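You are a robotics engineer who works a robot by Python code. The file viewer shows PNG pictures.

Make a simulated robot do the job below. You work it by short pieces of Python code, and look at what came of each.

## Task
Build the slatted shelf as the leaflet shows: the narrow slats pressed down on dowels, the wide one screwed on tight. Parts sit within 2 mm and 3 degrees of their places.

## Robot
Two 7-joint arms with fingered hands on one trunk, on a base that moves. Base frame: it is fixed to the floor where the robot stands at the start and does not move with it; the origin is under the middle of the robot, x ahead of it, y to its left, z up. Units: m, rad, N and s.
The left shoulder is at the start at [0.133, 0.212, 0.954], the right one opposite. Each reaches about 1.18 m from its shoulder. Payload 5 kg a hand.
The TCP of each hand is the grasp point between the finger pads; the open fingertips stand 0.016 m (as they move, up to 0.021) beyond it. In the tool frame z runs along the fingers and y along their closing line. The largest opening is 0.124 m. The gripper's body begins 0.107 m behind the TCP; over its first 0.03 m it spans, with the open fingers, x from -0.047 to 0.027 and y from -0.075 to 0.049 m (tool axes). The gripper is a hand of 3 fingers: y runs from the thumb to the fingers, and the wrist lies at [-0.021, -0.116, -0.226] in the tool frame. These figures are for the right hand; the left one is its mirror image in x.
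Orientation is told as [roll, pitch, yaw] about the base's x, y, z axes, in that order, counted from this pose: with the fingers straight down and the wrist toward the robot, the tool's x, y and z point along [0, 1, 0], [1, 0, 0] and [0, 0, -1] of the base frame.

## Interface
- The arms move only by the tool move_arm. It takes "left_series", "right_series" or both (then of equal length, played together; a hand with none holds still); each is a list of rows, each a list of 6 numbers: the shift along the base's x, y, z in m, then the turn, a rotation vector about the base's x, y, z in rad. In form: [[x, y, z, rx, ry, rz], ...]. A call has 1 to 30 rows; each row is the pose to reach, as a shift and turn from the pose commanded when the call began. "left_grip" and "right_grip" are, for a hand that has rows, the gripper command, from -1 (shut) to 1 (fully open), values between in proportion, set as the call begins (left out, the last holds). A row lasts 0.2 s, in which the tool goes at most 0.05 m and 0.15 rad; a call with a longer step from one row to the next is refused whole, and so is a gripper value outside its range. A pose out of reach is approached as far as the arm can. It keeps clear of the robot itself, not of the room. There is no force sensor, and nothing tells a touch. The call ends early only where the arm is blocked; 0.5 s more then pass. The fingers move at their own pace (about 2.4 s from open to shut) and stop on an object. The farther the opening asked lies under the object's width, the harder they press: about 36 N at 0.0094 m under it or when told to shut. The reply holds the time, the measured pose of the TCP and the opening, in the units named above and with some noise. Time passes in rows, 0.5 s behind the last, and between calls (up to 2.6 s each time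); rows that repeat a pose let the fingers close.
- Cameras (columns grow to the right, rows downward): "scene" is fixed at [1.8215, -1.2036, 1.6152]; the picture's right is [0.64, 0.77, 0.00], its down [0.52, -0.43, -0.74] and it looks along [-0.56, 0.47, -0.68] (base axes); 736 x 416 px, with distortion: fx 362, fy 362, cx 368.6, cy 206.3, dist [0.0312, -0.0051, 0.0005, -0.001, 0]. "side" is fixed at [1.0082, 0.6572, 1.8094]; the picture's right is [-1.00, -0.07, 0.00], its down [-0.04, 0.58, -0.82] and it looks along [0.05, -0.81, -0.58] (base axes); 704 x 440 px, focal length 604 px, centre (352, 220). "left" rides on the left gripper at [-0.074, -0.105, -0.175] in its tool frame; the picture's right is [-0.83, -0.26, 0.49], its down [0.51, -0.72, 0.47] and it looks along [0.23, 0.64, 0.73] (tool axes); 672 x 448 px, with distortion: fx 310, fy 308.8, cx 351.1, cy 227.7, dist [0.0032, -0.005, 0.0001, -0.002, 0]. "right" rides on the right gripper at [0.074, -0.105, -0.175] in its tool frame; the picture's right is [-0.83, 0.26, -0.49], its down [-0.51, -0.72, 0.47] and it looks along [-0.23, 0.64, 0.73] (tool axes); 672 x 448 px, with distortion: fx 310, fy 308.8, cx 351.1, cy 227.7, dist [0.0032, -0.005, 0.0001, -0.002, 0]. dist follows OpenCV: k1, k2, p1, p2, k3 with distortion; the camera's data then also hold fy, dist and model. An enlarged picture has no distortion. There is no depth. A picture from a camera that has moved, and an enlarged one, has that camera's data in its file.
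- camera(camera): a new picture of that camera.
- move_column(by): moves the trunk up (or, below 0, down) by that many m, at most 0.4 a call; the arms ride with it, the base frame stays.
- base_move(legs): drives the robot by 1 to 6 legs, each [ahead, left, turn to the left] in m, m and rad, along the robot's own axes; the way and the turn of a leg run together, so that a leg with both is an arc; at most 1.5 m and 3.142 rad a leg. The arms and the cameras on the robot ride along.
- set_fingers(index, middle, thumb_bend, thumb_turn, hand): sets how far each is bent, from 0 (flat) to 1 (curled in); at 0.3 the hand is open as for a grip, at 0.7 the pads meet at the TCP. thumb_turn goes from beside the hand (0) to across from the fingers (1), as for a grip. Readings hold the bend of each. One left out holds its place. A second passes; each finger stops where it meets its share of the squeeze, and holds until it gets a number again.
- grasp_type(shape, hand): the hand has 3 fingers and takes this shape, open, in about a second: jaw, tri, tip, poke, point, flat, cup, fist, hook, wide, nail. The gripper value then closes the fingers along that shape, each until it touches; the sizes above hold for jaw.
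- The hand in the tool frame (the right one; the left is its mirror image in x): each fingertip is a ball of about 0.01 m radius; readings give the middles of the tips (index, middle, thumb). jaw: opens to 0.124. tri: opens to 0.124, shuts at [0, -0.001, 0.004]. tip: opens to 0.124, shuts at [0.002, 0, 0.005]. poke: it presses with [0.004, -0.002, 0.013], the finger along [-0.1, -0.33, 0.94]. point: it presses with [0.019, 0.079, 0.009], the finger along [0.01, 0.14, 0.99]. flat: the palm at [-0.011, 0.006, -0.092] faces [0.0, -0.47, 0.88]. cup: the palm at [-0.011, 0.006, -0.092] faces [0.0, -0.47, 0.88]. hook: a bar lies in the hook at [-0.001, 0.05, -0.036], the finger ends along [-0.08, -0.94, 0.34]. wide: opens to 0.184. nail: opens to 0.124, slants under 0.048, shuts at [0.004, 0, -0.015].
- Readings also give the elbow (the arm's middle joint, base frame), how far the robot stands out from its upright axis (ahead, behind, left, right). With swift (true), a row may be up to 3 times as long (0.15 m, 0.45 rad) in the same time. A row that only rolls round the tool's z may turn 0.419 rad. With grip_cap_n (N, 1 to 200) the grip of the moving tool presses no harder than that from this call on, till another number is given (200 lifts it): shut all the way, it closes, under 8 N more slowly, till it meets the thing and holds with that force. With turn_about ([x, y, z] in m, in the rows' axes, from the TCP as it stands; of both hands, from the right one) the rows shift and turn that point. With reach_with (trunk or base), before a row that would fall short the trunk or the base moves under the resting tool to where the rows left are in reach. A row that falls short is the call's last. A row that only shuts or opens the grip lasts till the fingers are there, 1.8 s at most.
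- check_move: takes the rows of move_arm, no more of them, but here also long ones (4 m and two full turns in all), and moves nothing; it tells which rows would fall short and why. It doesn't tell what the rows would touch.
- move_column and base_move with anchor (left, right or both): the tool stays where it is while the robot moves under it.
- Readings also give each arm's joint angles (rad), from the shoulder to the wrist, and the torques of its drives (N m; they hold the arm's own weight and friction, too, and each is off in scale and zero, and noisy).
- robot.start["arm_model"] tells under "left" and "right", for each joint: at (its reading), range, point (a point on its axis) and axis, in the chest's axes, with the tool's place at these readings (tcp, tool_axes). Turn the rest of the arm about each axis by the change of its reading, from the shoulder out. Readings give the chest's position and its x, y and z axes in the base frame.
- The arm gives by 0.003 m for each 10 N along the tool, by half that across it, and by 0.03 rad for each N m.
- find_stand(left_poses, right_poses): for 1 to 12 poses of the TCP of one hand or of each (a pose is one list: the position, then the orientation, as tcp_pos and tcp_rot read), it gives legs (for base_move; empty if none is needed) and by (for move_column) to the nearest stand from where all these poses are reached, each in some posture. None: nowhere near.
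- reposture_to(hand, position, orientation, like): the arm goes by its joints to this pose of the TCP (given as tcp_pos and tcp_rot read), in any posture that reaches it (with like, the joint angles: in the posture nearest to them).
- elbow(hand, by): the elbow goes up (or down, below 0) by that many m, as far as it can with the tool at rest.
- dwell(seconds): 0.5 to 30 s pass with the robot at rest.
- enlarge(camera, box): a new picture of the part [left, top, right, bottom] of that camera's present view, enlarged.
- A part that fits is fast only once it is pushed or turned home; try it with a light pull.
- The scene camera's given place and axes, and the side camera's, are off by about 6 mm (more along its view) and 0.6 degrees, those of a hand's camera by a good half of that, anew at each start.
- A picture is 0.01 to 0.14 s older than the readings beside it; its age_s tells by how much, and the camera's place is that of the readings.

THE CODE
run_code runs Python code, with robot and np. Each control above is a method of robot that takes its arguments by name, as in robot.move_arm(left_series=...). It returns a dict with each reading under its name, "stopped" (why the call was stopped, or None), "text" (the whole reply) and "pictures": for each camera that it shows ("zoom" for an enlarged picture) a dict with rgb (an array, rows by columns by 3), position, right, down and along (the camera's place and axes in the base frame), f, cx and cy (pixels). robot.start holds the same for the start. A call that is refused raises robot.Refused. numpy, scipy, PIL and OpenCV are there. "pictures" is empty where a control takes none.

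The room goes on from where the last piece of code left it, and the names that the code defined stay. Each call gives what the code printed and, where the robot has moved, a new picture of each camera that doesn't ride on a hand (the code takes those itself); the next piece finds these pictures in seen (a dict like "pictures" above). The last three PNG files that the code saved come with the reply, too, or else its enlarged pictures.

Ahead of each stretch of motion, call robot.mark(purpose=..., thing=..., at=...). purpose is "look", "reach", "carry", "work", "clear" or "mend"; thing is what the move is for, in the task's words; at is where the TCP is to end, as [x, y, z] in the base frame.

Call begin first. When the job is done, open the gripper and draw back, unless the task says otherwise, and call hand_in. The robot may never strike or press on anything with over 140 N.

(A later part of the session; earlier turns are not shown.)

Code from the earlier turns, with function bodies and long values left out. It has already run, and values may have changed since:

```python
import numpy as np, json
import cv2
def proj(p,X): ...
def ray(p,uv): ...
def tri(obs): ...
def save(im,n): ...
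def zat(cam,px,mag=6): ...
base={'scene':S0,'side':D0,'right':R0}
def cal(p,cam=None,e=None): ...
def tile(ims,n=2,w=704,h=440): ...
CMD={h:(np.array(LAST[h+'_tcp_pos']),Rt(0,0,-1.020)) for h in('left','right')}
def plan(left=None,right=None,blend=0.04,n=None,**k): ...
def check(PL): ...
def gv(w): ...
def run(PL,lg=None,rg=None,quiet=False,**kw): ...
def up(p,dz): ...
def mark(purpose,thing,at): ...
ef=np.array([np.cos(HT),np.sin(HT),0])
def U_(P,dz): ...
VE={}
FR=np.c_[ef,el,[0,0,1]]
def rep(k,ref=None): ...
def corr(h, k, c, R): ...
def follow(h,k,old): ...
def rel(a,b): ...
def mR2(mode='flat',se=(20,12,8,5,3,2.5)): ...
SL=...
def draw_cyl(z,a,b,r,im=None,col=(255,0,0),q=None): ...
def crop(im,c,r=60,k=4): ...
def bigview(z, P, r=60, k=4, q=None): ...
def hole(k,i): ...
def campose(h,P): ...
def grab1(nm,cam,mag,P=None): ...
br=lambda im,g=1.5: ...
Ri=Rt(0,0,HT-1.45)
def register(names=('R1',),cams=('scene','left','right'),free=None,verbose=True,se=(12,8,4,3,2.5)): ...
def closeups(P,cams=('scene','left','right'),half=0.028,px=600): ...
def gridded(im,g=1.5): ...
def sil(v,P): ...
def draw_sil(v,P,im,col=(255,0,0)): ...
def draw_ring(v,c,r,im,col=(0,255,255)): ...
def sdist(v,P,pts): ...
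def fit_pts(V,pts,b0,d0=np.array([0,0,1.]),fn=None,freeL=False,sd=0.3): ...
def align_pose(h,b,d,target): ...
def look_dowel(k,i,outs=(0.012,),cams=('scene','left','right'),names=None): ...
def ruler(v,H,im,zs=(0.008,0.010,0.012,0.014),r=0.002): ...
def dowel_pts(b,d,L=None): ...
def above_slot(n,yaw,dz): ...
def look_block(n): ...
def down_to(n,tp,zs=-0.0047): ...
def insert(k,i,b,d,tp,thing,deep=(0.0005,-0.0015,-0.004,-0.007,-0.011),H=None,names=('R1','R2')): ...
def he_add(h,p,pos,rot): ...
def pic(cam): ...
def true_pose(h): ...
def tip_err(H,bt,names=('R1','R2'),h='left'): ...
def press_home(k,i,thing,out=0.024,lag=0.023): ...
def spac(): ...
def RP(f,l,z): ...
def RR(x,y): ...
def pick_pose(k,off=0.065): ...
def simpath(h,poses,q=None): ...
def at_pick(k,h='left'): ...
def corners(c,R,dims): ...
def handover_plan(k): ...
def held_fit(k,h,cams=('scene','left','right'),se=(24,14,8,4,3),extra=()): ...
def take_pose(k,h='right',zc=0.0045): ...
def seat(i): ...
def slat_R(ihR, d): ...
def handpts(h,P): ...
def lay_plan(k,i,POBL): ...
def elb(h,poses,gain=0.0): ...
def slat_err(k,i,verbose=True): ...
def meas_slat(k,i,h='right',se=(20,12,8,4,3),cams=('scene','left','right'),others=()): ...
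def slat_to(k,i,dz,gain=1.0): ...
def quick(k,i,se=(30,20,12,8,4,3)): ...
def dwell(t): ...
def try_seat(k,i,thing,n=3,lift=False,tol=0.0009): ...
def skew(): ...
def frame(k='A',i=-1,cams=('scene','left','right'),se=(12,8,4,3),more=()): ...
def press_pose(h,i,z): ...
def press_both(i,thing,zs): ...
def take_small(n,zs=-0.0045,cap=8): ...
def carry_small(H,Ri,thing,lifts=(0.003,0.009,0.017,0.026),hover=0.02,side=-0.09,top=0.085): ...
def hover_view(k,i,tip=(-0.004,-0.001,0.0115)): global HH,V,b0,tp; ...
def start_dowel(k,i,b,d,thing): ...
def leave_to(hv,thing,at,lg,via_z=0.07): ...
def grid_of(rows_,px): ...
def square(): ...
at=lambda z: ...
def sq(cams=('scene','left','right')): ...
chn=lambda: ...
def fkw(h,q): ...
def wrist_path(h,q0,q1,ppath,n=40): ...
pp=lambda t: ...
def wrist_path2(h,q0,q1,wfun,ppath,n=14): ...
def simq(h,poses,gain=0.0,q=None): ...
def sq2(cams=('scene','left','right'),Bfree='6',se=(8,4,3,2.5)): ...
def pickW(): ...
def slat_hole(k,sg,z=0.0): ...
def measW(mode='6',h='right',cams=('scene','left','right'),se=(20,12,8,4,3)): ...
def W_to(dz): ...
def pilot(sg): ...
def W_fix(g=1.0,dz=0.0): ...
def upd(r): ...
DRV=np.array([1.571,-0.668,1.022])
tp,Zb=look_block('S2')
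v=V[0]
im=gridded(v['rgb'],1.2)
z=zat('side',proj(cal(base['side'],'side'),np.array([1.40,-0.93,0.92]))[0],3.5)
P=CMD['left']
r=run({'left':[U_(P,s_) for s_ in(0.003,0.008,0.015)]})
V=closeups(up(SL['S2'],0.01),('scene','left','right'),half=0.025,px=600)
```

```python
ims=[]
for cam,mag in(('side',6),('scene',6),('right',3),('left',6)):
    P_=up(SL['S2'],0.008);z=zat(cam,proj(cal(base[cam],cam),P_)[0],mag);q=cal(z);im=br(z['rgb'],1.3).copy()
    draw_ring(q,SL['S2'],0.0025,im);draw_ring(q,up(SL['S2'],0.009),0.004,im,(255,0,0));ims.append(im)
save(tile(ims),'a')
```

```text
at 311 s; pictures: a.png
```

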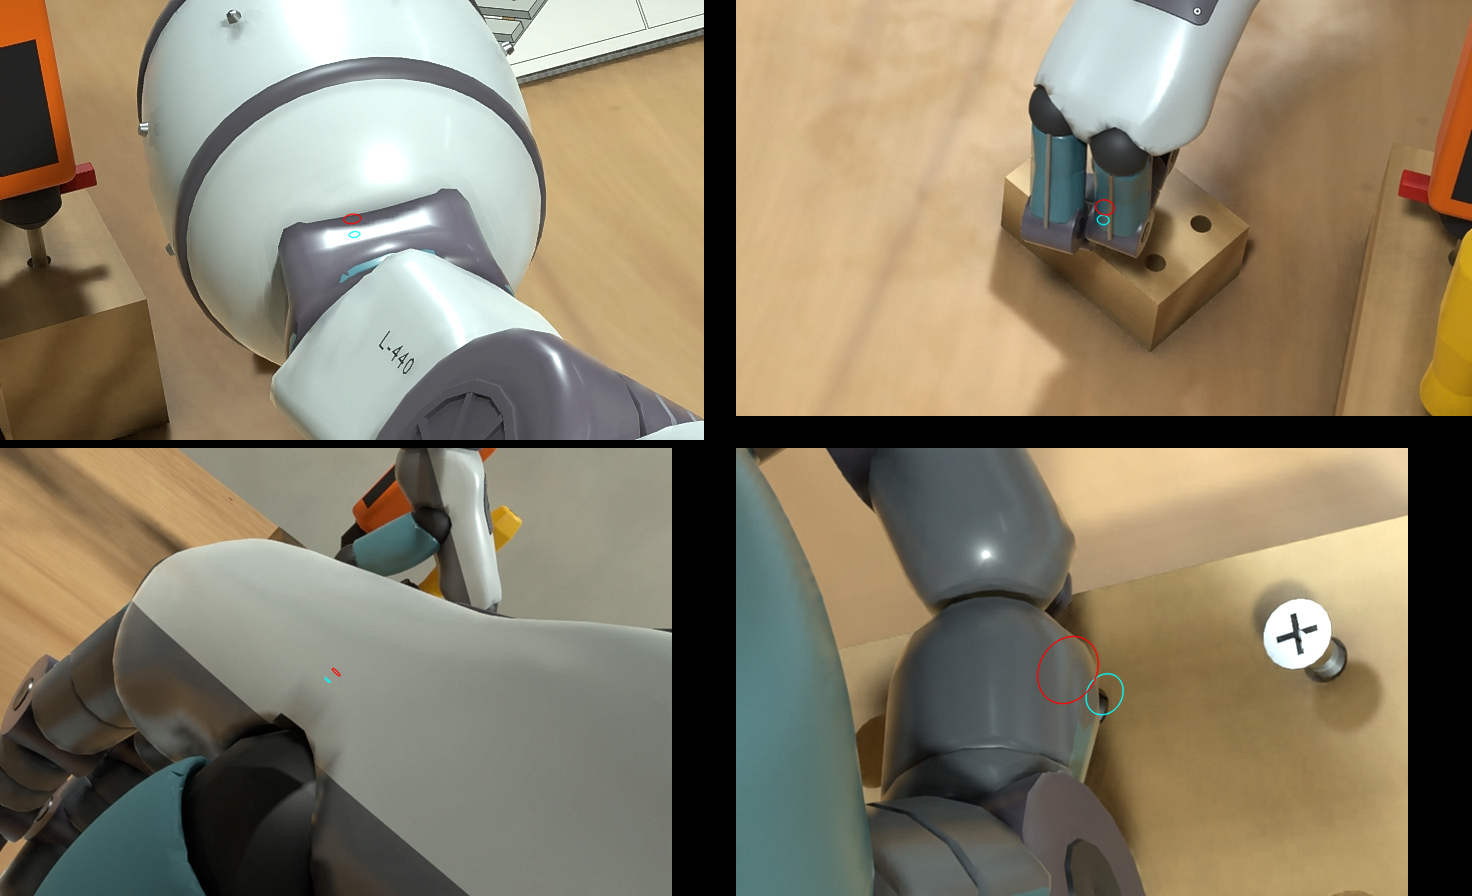

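```python
P=CMD['left'];r=run({'left':[U_(P,s_) for s_ in(0.007,0.014)]});print(r['left_fingertips'])
base['left']=pic('left');base['right']=pic('right');VE.clear()
V=closeups(up(SL['S2'],0.01),('scene','left'),half=0.03,px=800);save(grid_of([[gridded(v['rgb'],1.3) for v in V]],800),'a')
```

```text
t 312.0 rows 2 chest [0.6892, -0.064, 1.2638]
  left [ 1.4492 -0.746   0.8551] err mm [-2.2 -0.3  0.3] mrad [-0.1  3.2  1.7] w 0.0002 q [1.538, 0.396, -0.709, 0.78, 0.838, -1.011, -0.063] elb [1.2347, -0.2354, 1.0701]
[[-0.0077, 0.0079, -0.015], [0.0135, -0.0037, -0.0704], [-0.0029, -0.0111, -0.0168]]
at 312 s; pictures: scene, side, a.png
```

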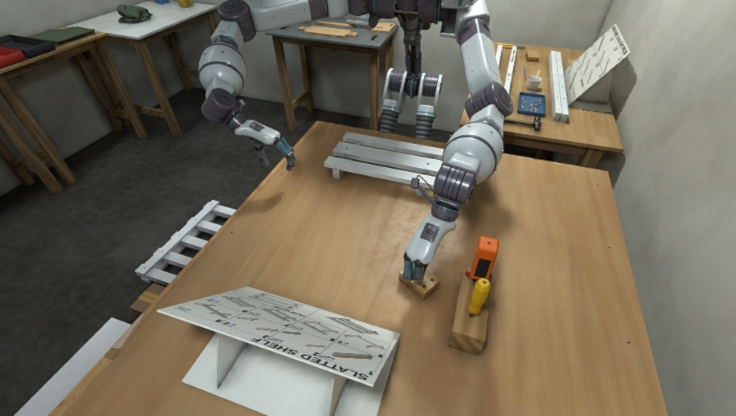

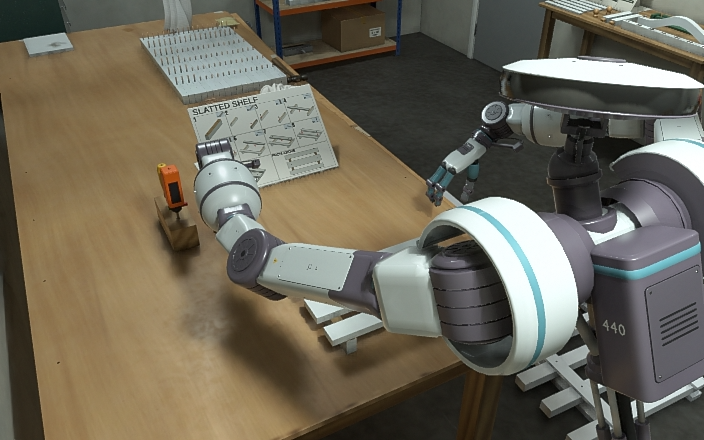

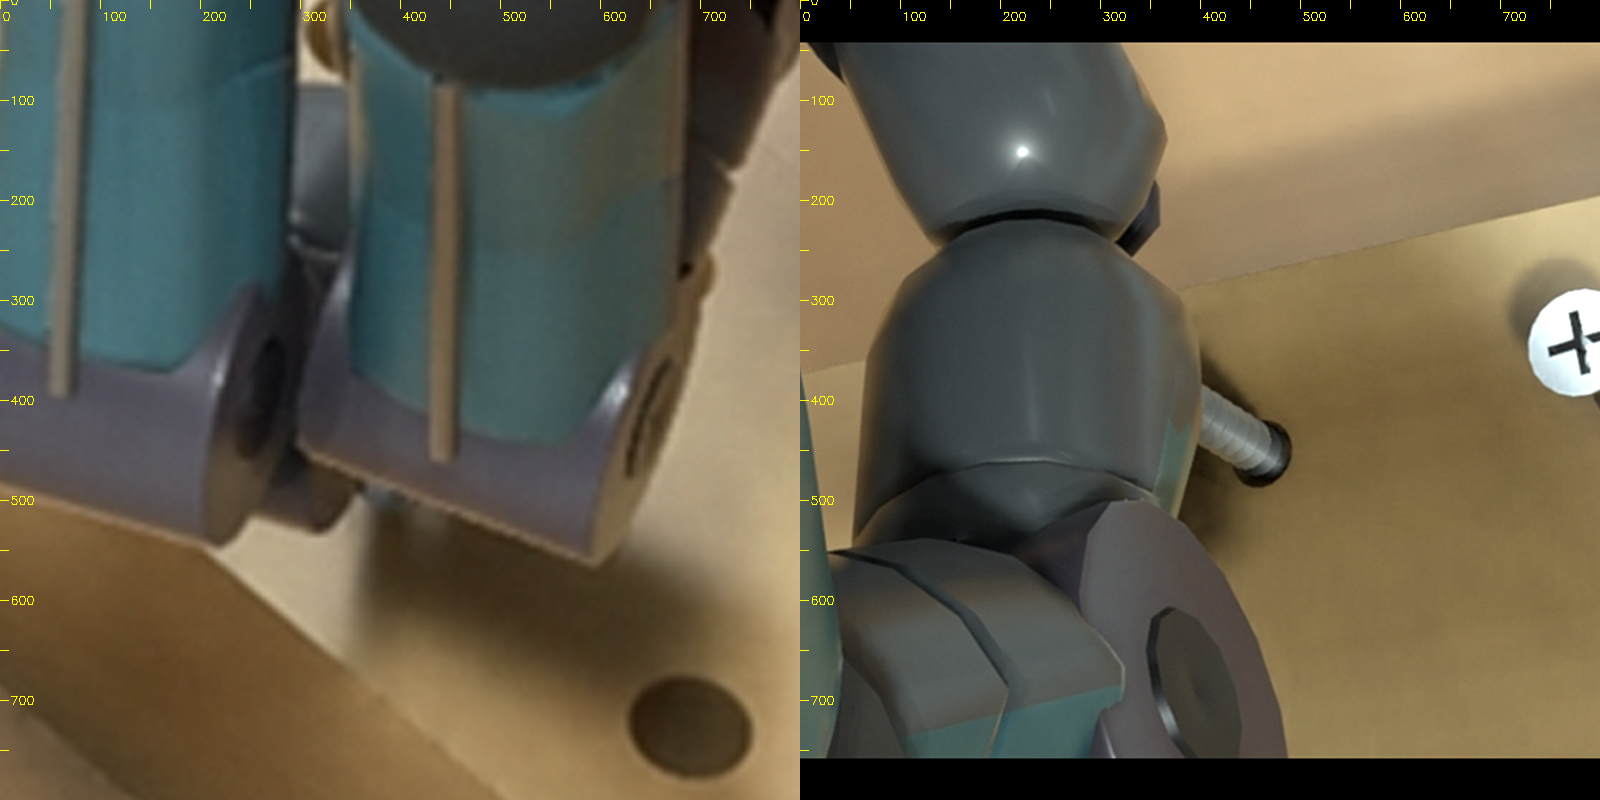

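```python
def carry_screw(sg,thing,lifts,hover=0.042):
    H=slat_hole('W',sg,0.009);P=CMD['left'];first=[U_(P,d) for d in lifts]
    hv=(up(H,hover)-Ri@np.array([-0.004,-0.0015,0]),Ri);CMD['left']=first[-1];top=0.925
    PL=plan(left=[(np.r_[P[0][:2],top],P[1]),U_(hv,top+0.01-hv[0][2]),hv],blend=0.03,v0=0.009,v1=0.003,acc=0.007,v=0.04)
    CMD['left']=P;PL['left']=first+PL['left'];c=check(PL);eb=elb('left',PL['left']);print('elbow z',eb[:,2].min(),'margin',eb[:,3].min())
    print('driver clearance',min(round(float(np.min(np.linalg.norm(handpts('left',p)-np.c_[np.full(6,DRV[0]),np.full(6,DRV[1]),np.clip(handpts('left',p)[:,2],0.8,1.022)],axis=1))),2) for p in PL['left']))
    if 'every row' not in c['text'] or eb[:,2].min()<0.95: return None
    mark('carry',thing,H);return run(PL)
def screw_view(sg,dz=0.02,half=0.028):
    global V,tp,HH
    Z,e=measW('flat',h=None,se=(10,6,4,3));HH=slat_hole('W',sg,0.009);tp=true_pose('left')
    V=closeups(up(HH,dz),half=half);save(grid_of([[draw_ring(v,HH,0.004,gridded(v['rgb'],1.15)) for v in V]],600),'a');return Z
r=carry_screw(1,'first screw',(0.007,0.014))
if r is not None: print(r['left_fingertips']);Z=screw_view(1)
```

```text
21 rows: every row is in reach
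left fingertips at the last pose, as now bent (base frame): [[1.122, -0.371, 0.911], [1.143, -0.38, 0.967], [1.14, -0.362, 0.913]]
elbow z 1.03 margin 0.39
driver clearance 0.14
t 316.8 rows 21 chest [0.6891, -0.0639, 1.2643]
  left [ 1.1319 -0.371   0.8973] err mm [-1.2  1.   1.7] mrad [6.6 1.4 0.9] w 0.0002 q [0.929, 1.019, -0.552, 2.112, 1.555, -1.307, -0.689] elb [1.2947, 0.115, 1.0307]
[[-0.0061, 0.007, -0.0145], [0.0131, -0.0038, -0.0682], [-0.0032, -0.0122, -0.017]]
W hole minus pilot (fwd,left,up): right [-1.04  0.27  0.  ] left [-0.31  0.27  0.  ] | slats vs rails [array([ 0.37, -0.07]), array([ 0.36, -0.14])] B-A 0.28 180.17
at 317 s; pictures: scene, side, a.png
```

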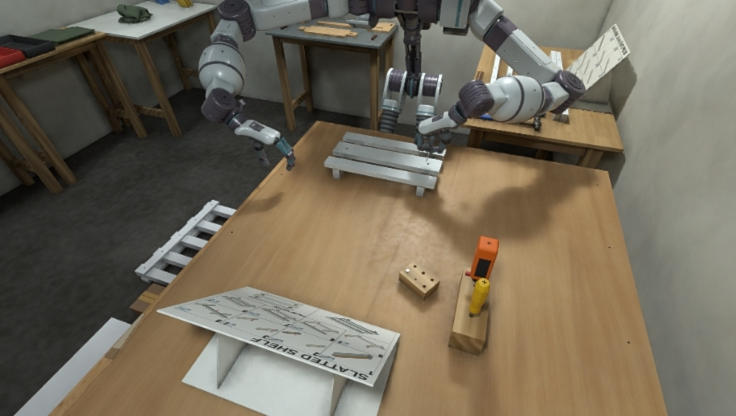

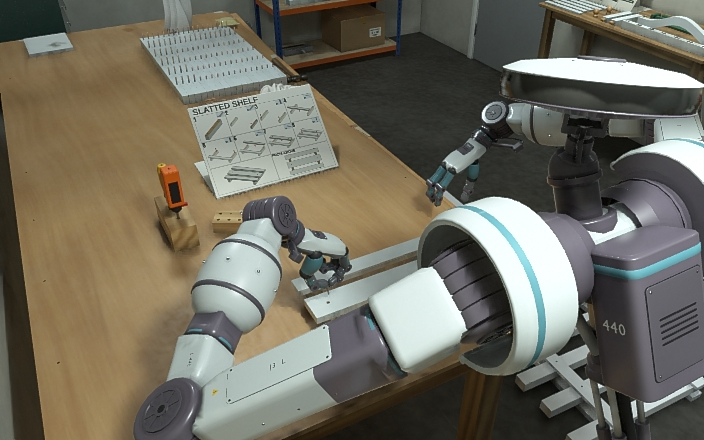

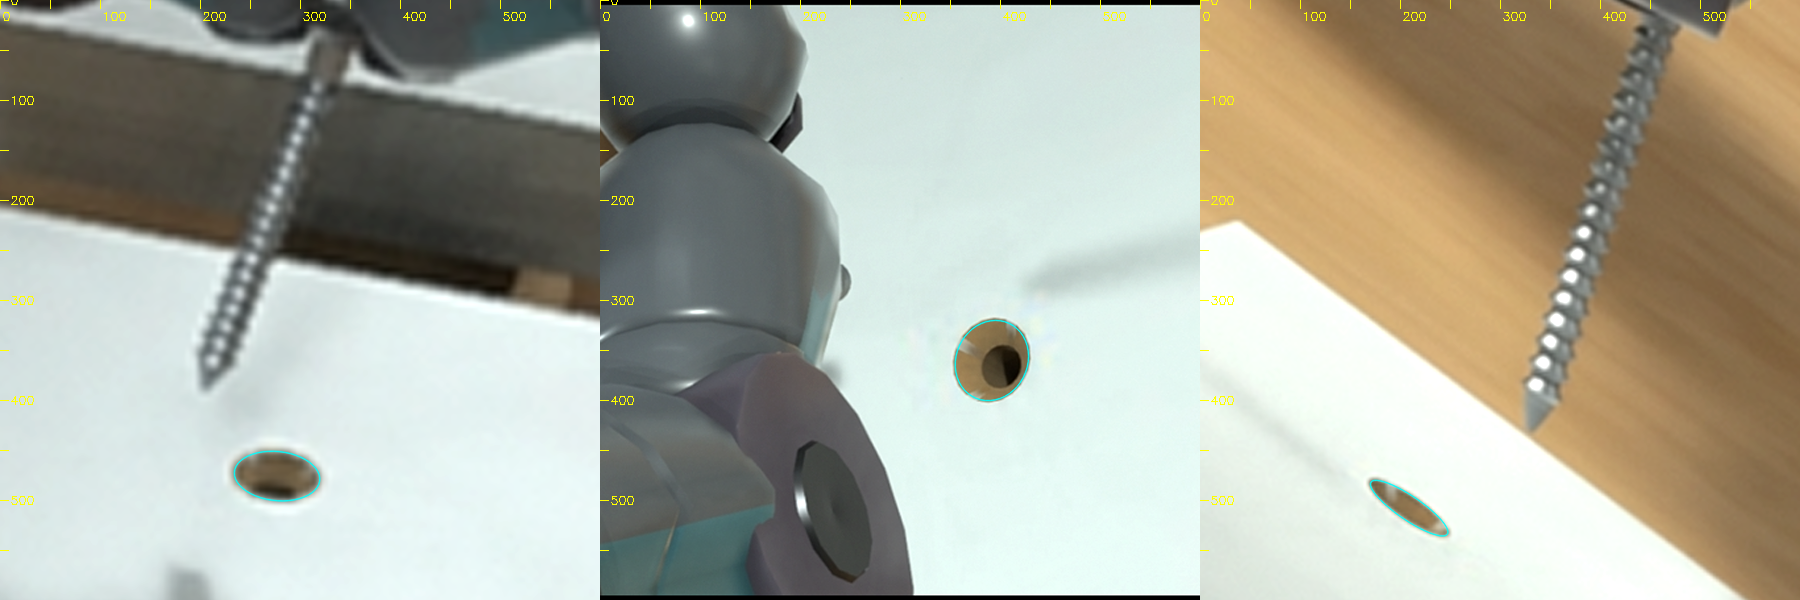

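```python
def axis_from(V,pts):
    # pts: cam -> (tip px, px higher on the axis)
    vs={v['src']:v for v in V};obs=[(vs[c],np.array(p[0],float)) for c,p in pts.items()];b,res=tri(obs)
    N=np.array([np.cross(ray(vs[c],np.array(p[0],float))[0],ray(vs[c],np.array(p[1],float))[0]) for c,p in pts.items() if len(p)>1]);N/=np.linalg.norm(N,axis=1)[:,None]
    d=np.linalg.svd(N)[2][-1];d*=np.sign(d[2]);print('res mm',np.round(np.array(res)*1000,2));return b,d
b,d=axis_from(V,{'scene':((205,390),(331,45)),'right':((327,433),(456,28))})
print('tip-hole',(FR.T@(b-HH)*1000).round(2),'axis',(FR.T@d).round(3),'tip in tool',(tp[1].T@(b-tp[0])*1000).round(1),'head in tool',(tp[1].T@(b+0.04*d-tp[0])*1000).round(1))
def draw_axis(v,b,d,L,im):
    U=proj(v,np.array([b,b+L*d]));cv2.line(im,tuple(np.round(U[0]).astype(int)),tuple(np.round(U[1]).astype(int)),(255,0,0),1,cv2.LINE_AA);return im
V2=closeups(b+0.03*d,half=0.022,px=600)
save(grid_of([[draw_axis(v,b,d,0.04,gridded(v['rgb'],1.15)) for v in V],[draw_axis(v,b,d,0.04,gridded(v['rgb'],1.6)) for v in V2]],600),'a')
```

```text
res mm [0.07 0.07]
tip-hole [ 8.22 -6.57 13.7 ] axis [-0.155  0.178  0.972] tip in tool [ 4.5  6.5 29.2] head in tool [-1.1 -1.3 -9.6]
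at 317 s; pictures: a.png
```

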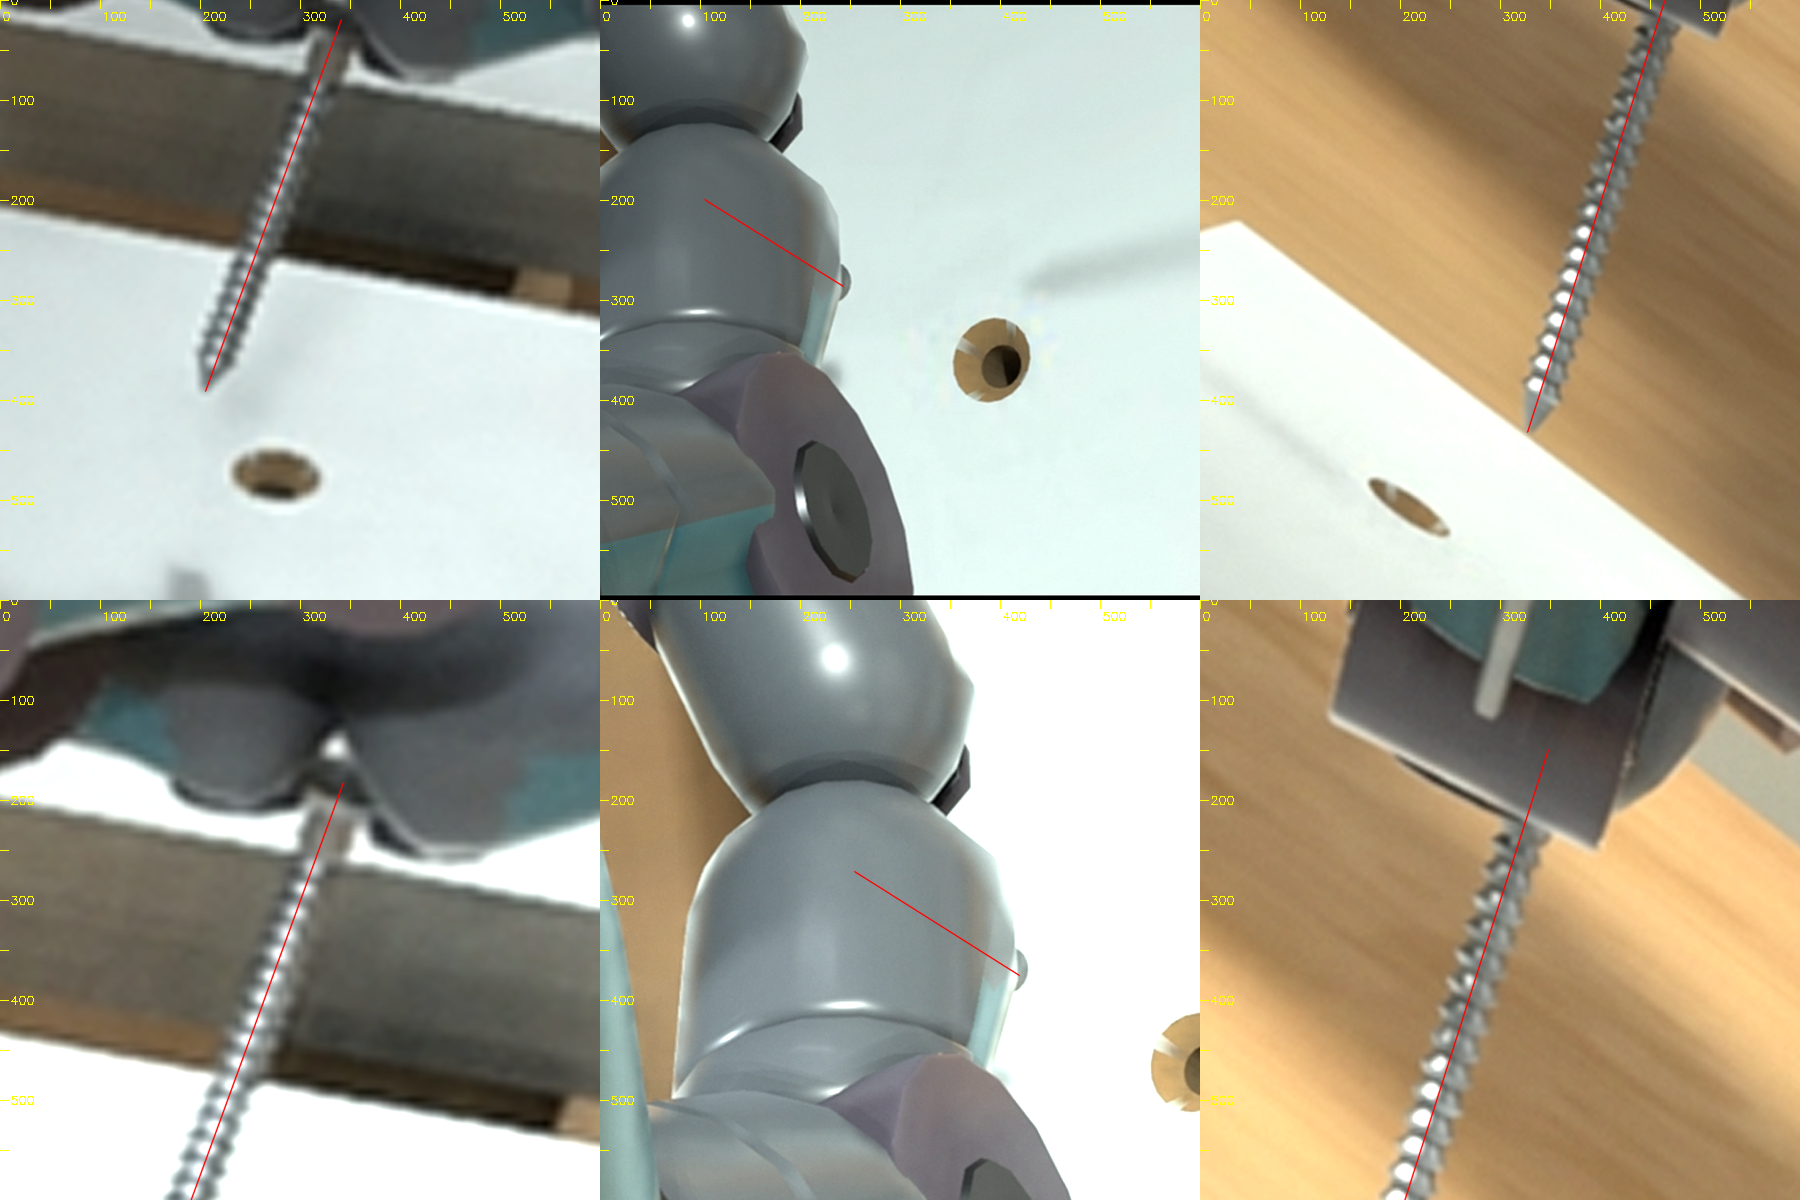

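```python
bt=tp[1].T@(b-tp[0]);dt=tp[1].T@d
P=align_pose('left',b,d,up(HH,0.004));PL=plan(left=[P],v0=0.008,v1=0.004,acc=0.006);check(PL);r=run(PL)
Z=screw_view(1);b0=tp[0]+tp[1]@bt;d0=tp[1]@dt;print('pred',(FR.T@(b0-HH)*1000).round(2),(FR.T@d0).round(3))
save(grid_of([[draw_axis(v,b0,d0,0.04,draw_ring(v,HH,0.004,gridded(v['rgb'],1.15))) for v in V]],600),'a')
```

```text
6 rows: every row is in reach
left fingertips at the last pose, as now bent (base frame): [[1.122, -0.371, 0.901], [1.138, -0.391, 0.952], [1.138, -0.362, 0.906]]
t 318.5 rows 6 chest [0.6892, -0.0638, 1.2643]
  left [ 1.1307 -0.3671  0.8865] err mm [-1.7  1.  -0.2] mrad [-0.2 -2.  -1. ] w 0.0002 q [1.07, 0.935, -0.677, 2.056, 1.487, -1.532, -0.548] elb [1.2976, 0.0599, 1.0263]
W hole minus pilot (fwd,left,up): right [-1.14  0.11  0.  ] left [-0.35  0.11  0.  ] | slats vs rails [array([0.28, 0.17]), array([0.35, 0.3 ])] B-A 0.7 180.1
pred [ 0.34 -0.05  3.94] [-0.009 -0.002  1.   ]
at 318 s; pictures: scene, side, a.png
```

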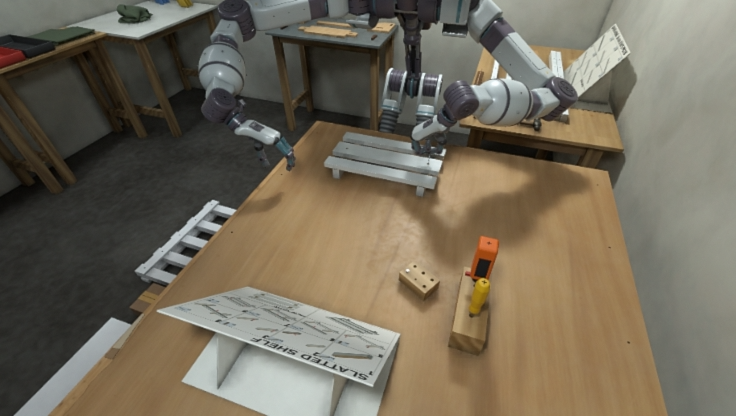

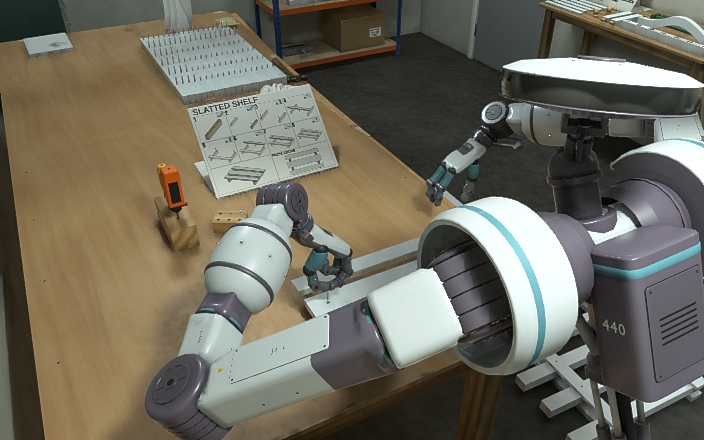

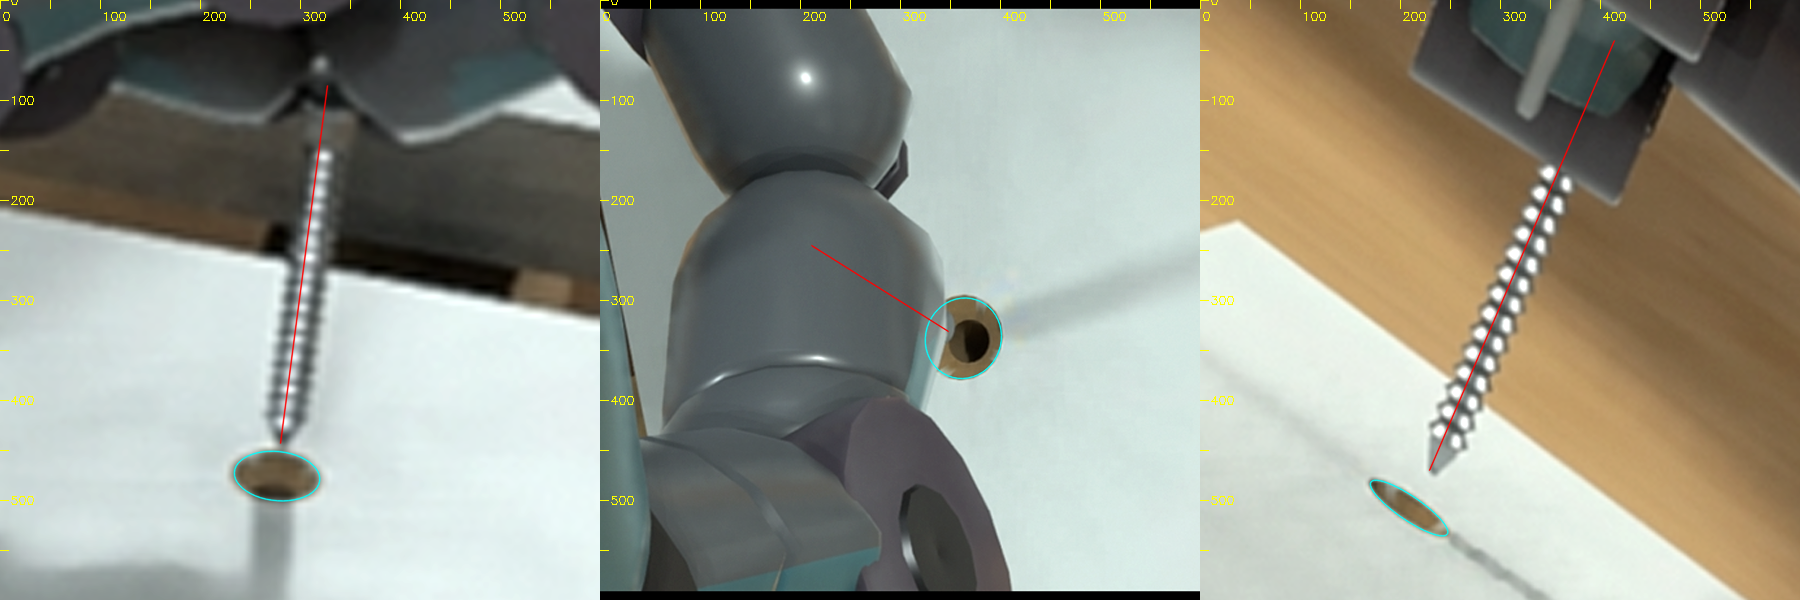

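```python
P=(CMD['left'][0]-0.0004*ef,CMD['left'][1]);mark('work','first screw',up(P[0],-0.021))
r=run({'left':[U_(P,s_) for s_ in(-0.002,-0.005,-0.009,-0.013,-0.017)]});print(r['left_fingertips'])
Z=screw_view(1,dz=0.012);b0=tp[0]+tp[1]@bt;d0=tp[1]@dt;print('pred',(FR.T@(b0-HH)*1000).round(2),(FR.T@d0).round(3))
save(grid_of([[draw_axis(v,b0,d0,0.04,draw_ring(v,HH,0.004,gridded(v['rgb'],1.15))) for v in V]],600),'a')
```

```text
t 319.8 rows 5 chest [0.6892, -0.064, 1.2642]
  left [ 1.1311 -0.3682  0.8708] err mm [-1.1 -0.4  1.1] mrad [-0.2 -2.  -1. ] w 0.0002 q [1.049, 0.932, -0.686, 2.046, 1.468, -1.513, -0.565] elb [1.2966, 0.0616, 1.0209]
[[-0.0061, 0.007, -0.0145], [0.0131, -0.0038, -0.0682], [-0.0032, -0.0122, -0.017]]
W hole minus pilot (fwd,left,up): right [-1.13  0.13  0.  ] left [-0.33  0.13  0.  ] | slats vs rails [array([0.61, 0.27]), array([0.35, 0.08])] B-A 0.67 180.1
pred [  0.22  -0.39 -12.63] [-0.009 -0.002  1.   ]
at 320 s; pictures: scene, side, a.png
```

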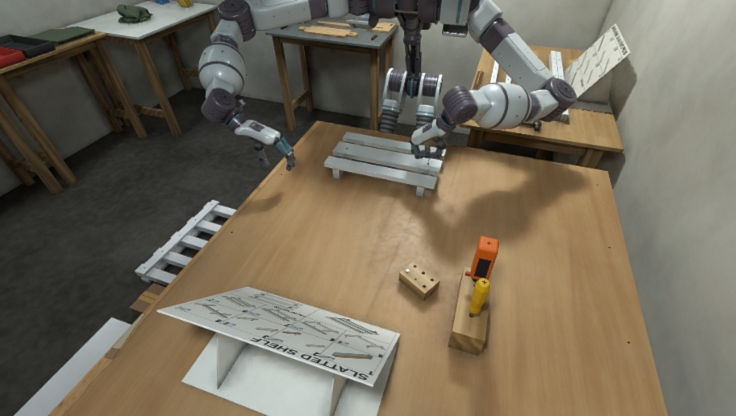

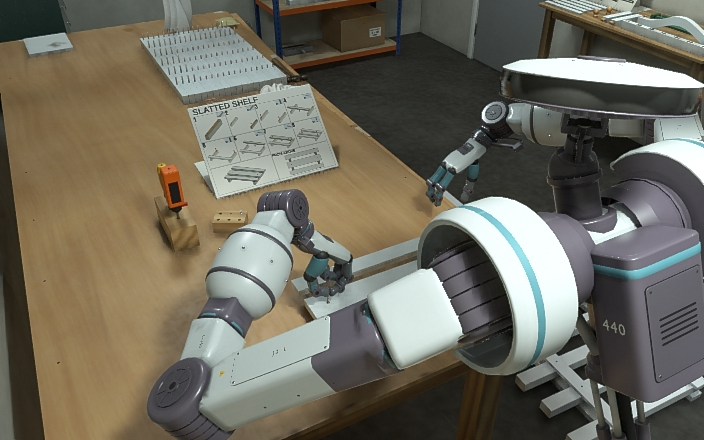

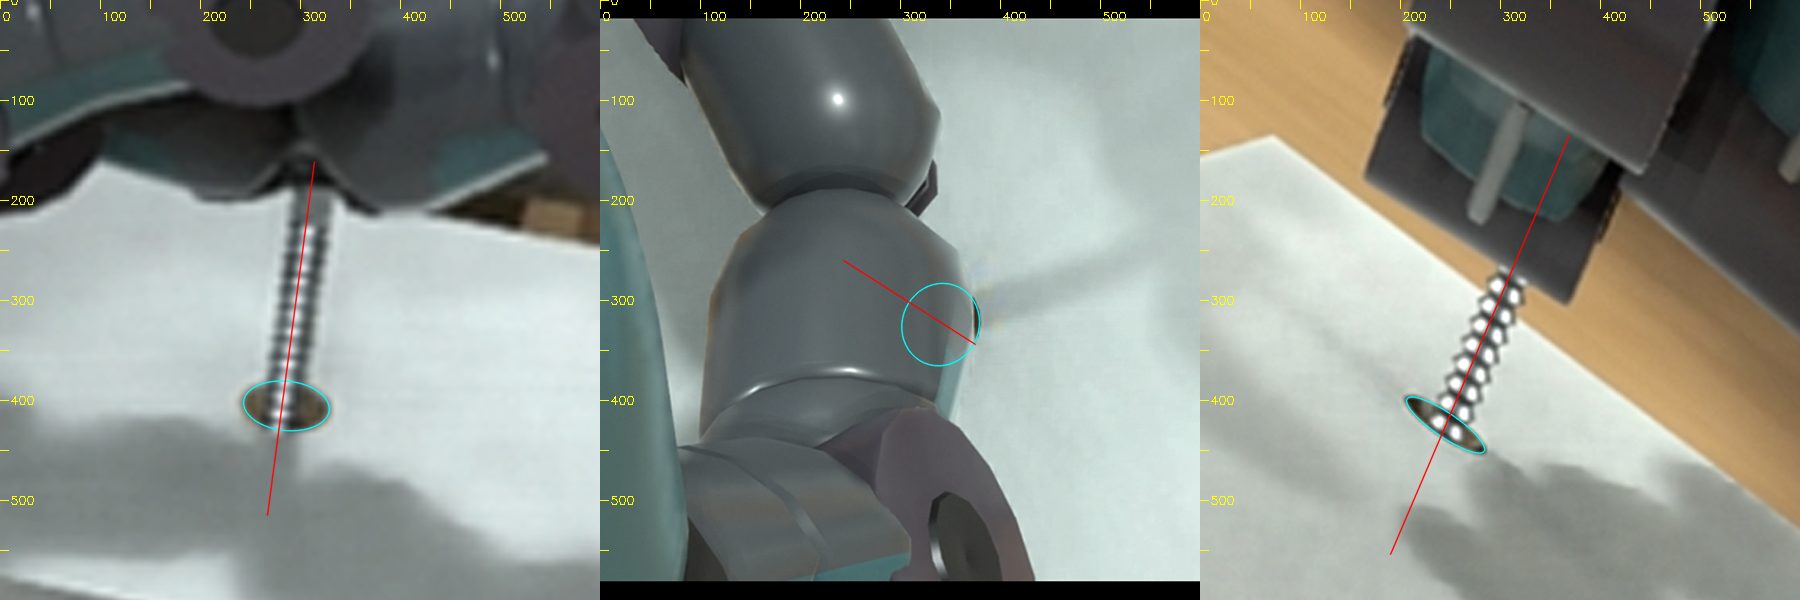

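```python
P=CMD['left']
r=run({'left':[U_(P,s_) for s_ in(-0.003,-0.006,-0.0085,-0.0105)]});print(r['left_fingertips'])
Z=screw_view(1,dz=0.012);b0=tp[0]+tp[1]@bt;d0=tp[1]@dt;print('pred',(FR.T@(b0-HH)*1000).round(2),(FR.T@d0).round(3),'lag',((tp[0]-CMD['left'][0])*1000).round(1))
save(grid_of([[draw_axis(v,b0,d0,0.04,draw_ring(v,HH,0.004,gridded(v['rgb'],1.15))) for v in V]],600),'a')
```

```text
t 320.9 rows 4 chest [0.6911, -0.0638, 1.2639]
  left [ 1.1303 -0.3676  0.8629] err mm [-1.9  0.2  3.7] mrad [-1.6 -1.8  0.8] w 0.0002 q [1.037, 0.93, -0.691, 2.04, 1.456, -1.501, -0.574] elb [1.2965, 0.063, 1.0158]
[[-0.0061, 0.007, -0.0145], [0.0131, -0.0038, -0.0682], [-0.0032, -0.0122, -0.017]]
W hole minus pilot (fwd,left,up): right [-1.17  0.1   0.  ] left [-0.35  0.1   0.  ] | slats vs rails [array([0.73, 0.24]), array([0.42, 0.17])] B-A 0.71 180.06
pred [ -0.05  -0.85 -21.43] [-0.011 -0.002  1.   ] lag [-1.   0.3  3.2]
at 321 s; pictures: scene, side, a.png
```

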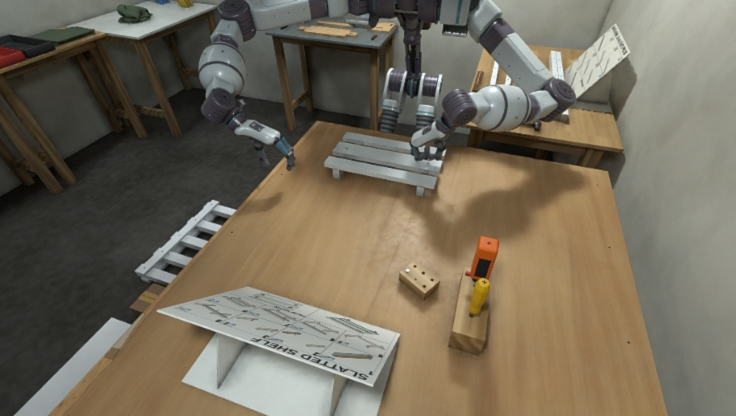

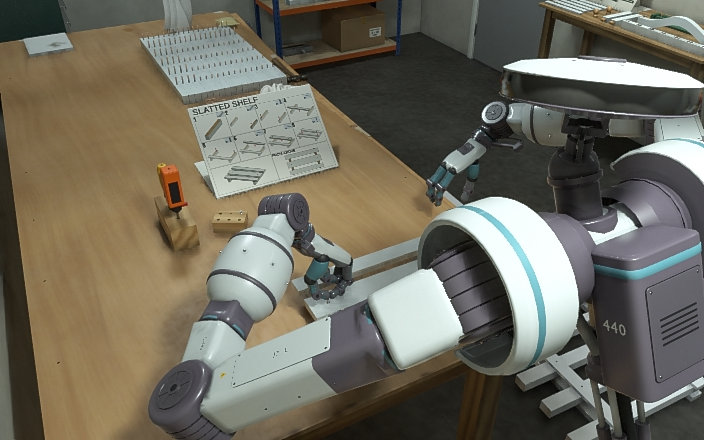

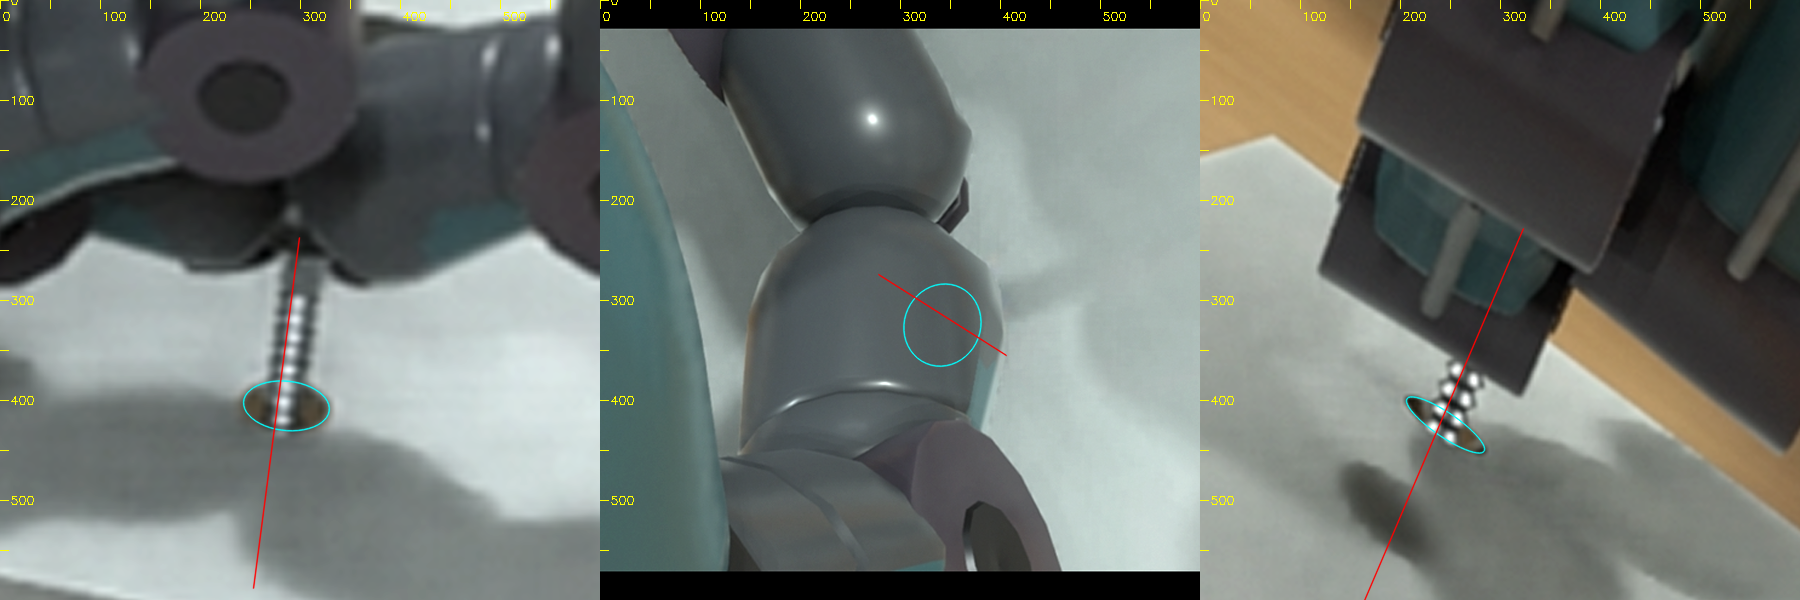

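```python
P=CMD['left'];mark('clear','first screw',up(P[0],0.03))
r=run({'left':[U_(P,0.002),U_(P,0.003),U_(P,0.006),U_(P,0.014),U_(P,0.026)]},lg=gv(0.02),quiet=True)
hv=above_slot('S1',np.radians(-70),0.024);Q=CMD['left']
PL=plan(left=[U_(Q,0.04),U_(hv,0.07),hv],blend=0.04,v0=0.014,v1=0.004);c=check(PL);print(elb('left',PL['left'])[:,2:].T)
base['left']=pic('left');V=closeups(up(HH,0.012));save(grid_of([[draw_axis(v,HH,np.array([0,0,1.]),0.019,draw_ring(v,HH,0.004,gridded(v['rgb'],1.15))) for v in V]],600),'b')
if 'every row' in c['text']:
    mark('reach','second screw',SL['S1']);r=run(PL)
    tp,Zb=look_block('S1');v=closeups(up(SL['S1'],0.005),('left',),half=0.03,px=700)[0];im=gridded(v['rgb'],1.2)
    for n in('S1','S2'): draw_ring(v,SL[n],0.0025,im)
    draw_ring(v,up(SL['S1'],0.009),0.004,im,(255,0,0));save(im,'a')
```

```text
15 rows: every row is in reach
left fingertips at the last pose, as now bent (base frame): [[1.424, -0.766, 0.87], [1.433, -0.737, 0.913], [1.412, -0.727, 0.872]]
[[1.03 1.03 1.03 1.03 1.03 1.03 1.03 1.03 1.04 1.05 1.06 1.07 1.06 1.06 1.05]
 [0.45 0.44 0.46 0.49 0.52 0.56 0.59 0.63 0.68 0.72 0.78 0.85 0.82 0.82 0.81]]
t 326.0 rows 15 chest [0.6903, -0.0638, 1.2642]
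  left [ 1.4199 -0.7455  0.857 ] err mm [-2.4  0.6  1.5] mrad [ 2.9 -2.1  0.7] w 0.0197 q [1.492, 0.417, -0.721, 0.909, 0.796, -1.049, 0.033] elb [1.2371, -0.2189, 1.0545]
 view left [ 0.6 -0.5 -0.8 -0.9 -1.7 -1.1]
  [('le', 'blk', 41, 79), ('sc', 'blk', 48, 129)]
tcp vs cmd [-2.8  2.7  2.2] S1 in tool [-1.8  2.4 26.2] tips [[-0.0045, 0.0201, -0.0141], [0.0133, -0.0034, -0.0569], [-0.0028, -0.0204, -0.0166]]
at 326 s; pictures: scene, side, b.png, a.png
```

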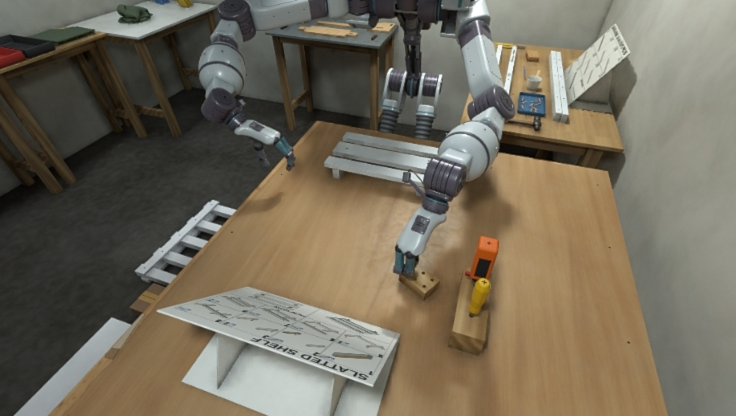

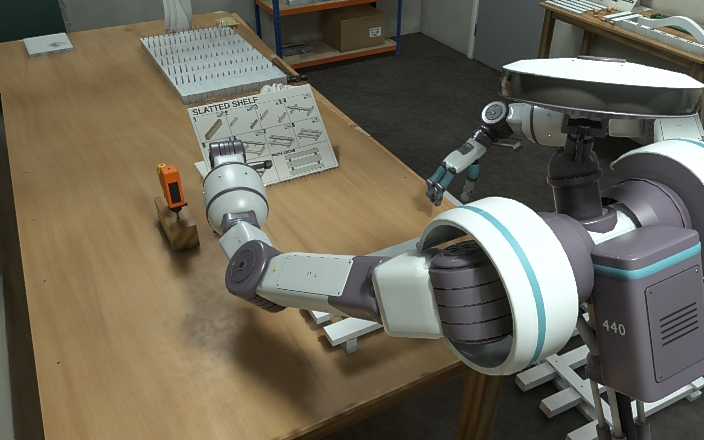

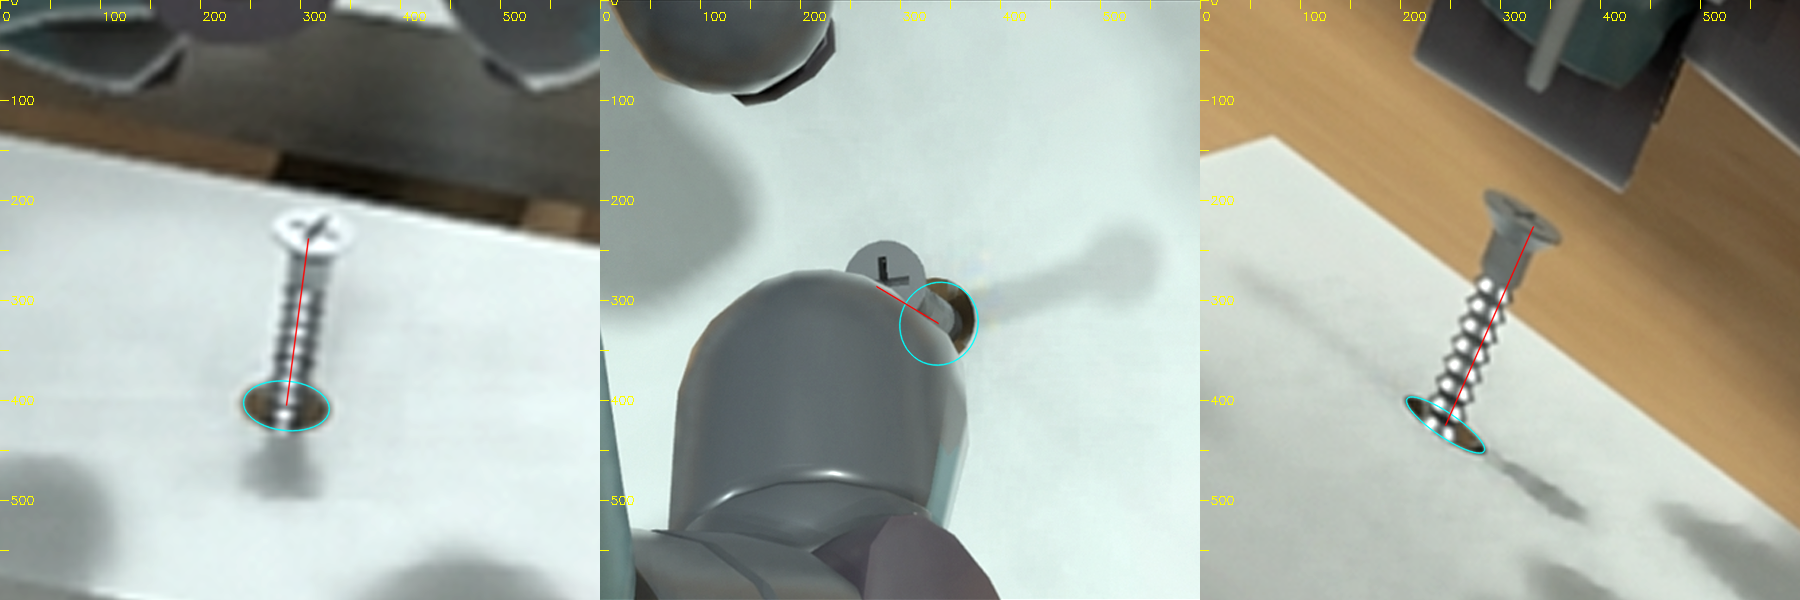

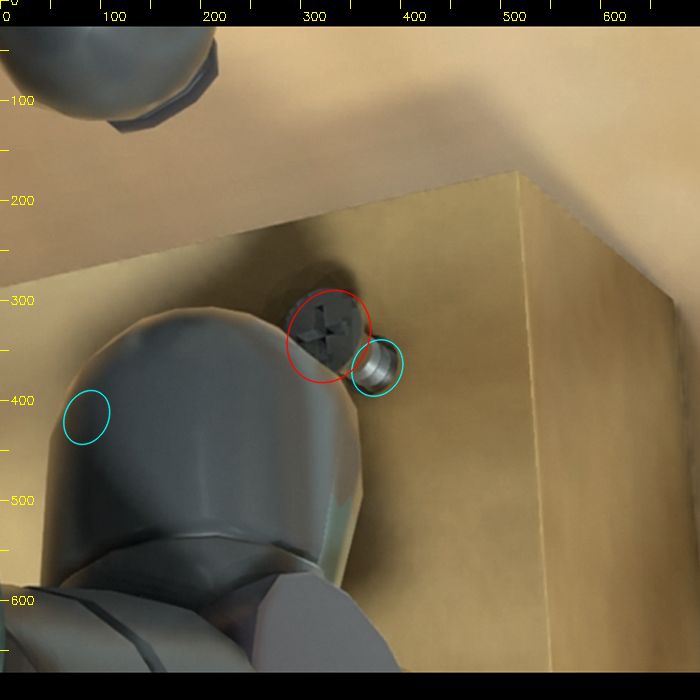

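```python
take_small('S1',zs=-0.0052,cap=6)
```

```text
view left [ 0.6 -0.5 -0.8 -1.  -1.7 -1. ]
  [('le', 'blk', 40, 78), ('sc', 'blk', 46, 129)]
tcp vs cmd [-2.8  2.7  2.2] S1 in tool [-1.8  2.3 26.2] tips [[-0.0045, 0.0201, -0.0141], [0.0133, -0.0034, -0.0569], [-0.0028, -0.0204, -0.0166]]
t 327.2 rows 4 chest [0.6902, -0.0635, 1.2643]
  left [ 1.4245 -0.7475  0.8258] err mm [-0.7  1.3  1.7] mrad [ 0.3 -0.9  0.7] w 0.02 q [1.485, 0.387, -0.717, 0.831, 0.796, -0.991, -0.007] elb [1.2259, -0.2262, 1.0432]
 view left [ 0.7  0.7  0.   0.2 -0.9 -0.7]
  [('le', 'blk', 30, 58), ('sc', 'blk', 36, 98)]
tcp vs cmd [-0.1  1.   0.1] S1 in tool [-5.5 -3.8 -7.3] tips [[-0.0045, 0.0201, -0.0141], [0.0133, -0.0034, -0.0569], [-0.0028, -0.0204, -0.0166]]
 view left [-0.5  0.2 -0.2 -0.4 -0.5 -1.4]
  [('le', 'blk', 35, 68), ('sc', 'blk', 36, 99)]
tcp vs cmd [-1.   0.5 -0.3] S1 in tool [-2.9 -1.9 -5.6] tips [[-0.0045, 0.0201, -0.0141], [0.0133, -0.0034, -0.0569], [-0.0028, -0.0204, -0.0166]]
t 329.2 rows 1 chest [0.6904, -0.0635, 1.2642]
  left [ 1.4214 -0.7479  0.827 ] err mm [-1.6 -0.5  0.8] mrad [ 2.2 -0.3  0.7] w 0.0033 q [1.482, 0.391, -0.717, 0.845, 0.792, -0.997, 0.002] elb [1.2259, -0.2254, 1.0462]
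 view left [ 0.   1.  -0.8  0.7 -0.4 -0.6]
  [('le', 'blk', 40, 70), ('sc', 'blk', 39, 103)]
tcp vs cmd [-0.8  0.8  0. ] S1 in tool [-3.2 -1.6 -5.2] tips [[-0.0067, 0.01, -0.0147], [0.0128, -0.0058, -0.0623], [-0.0033, -0.014, -0.0166]]
at 329 s; pictures: scene, side, a.png
```

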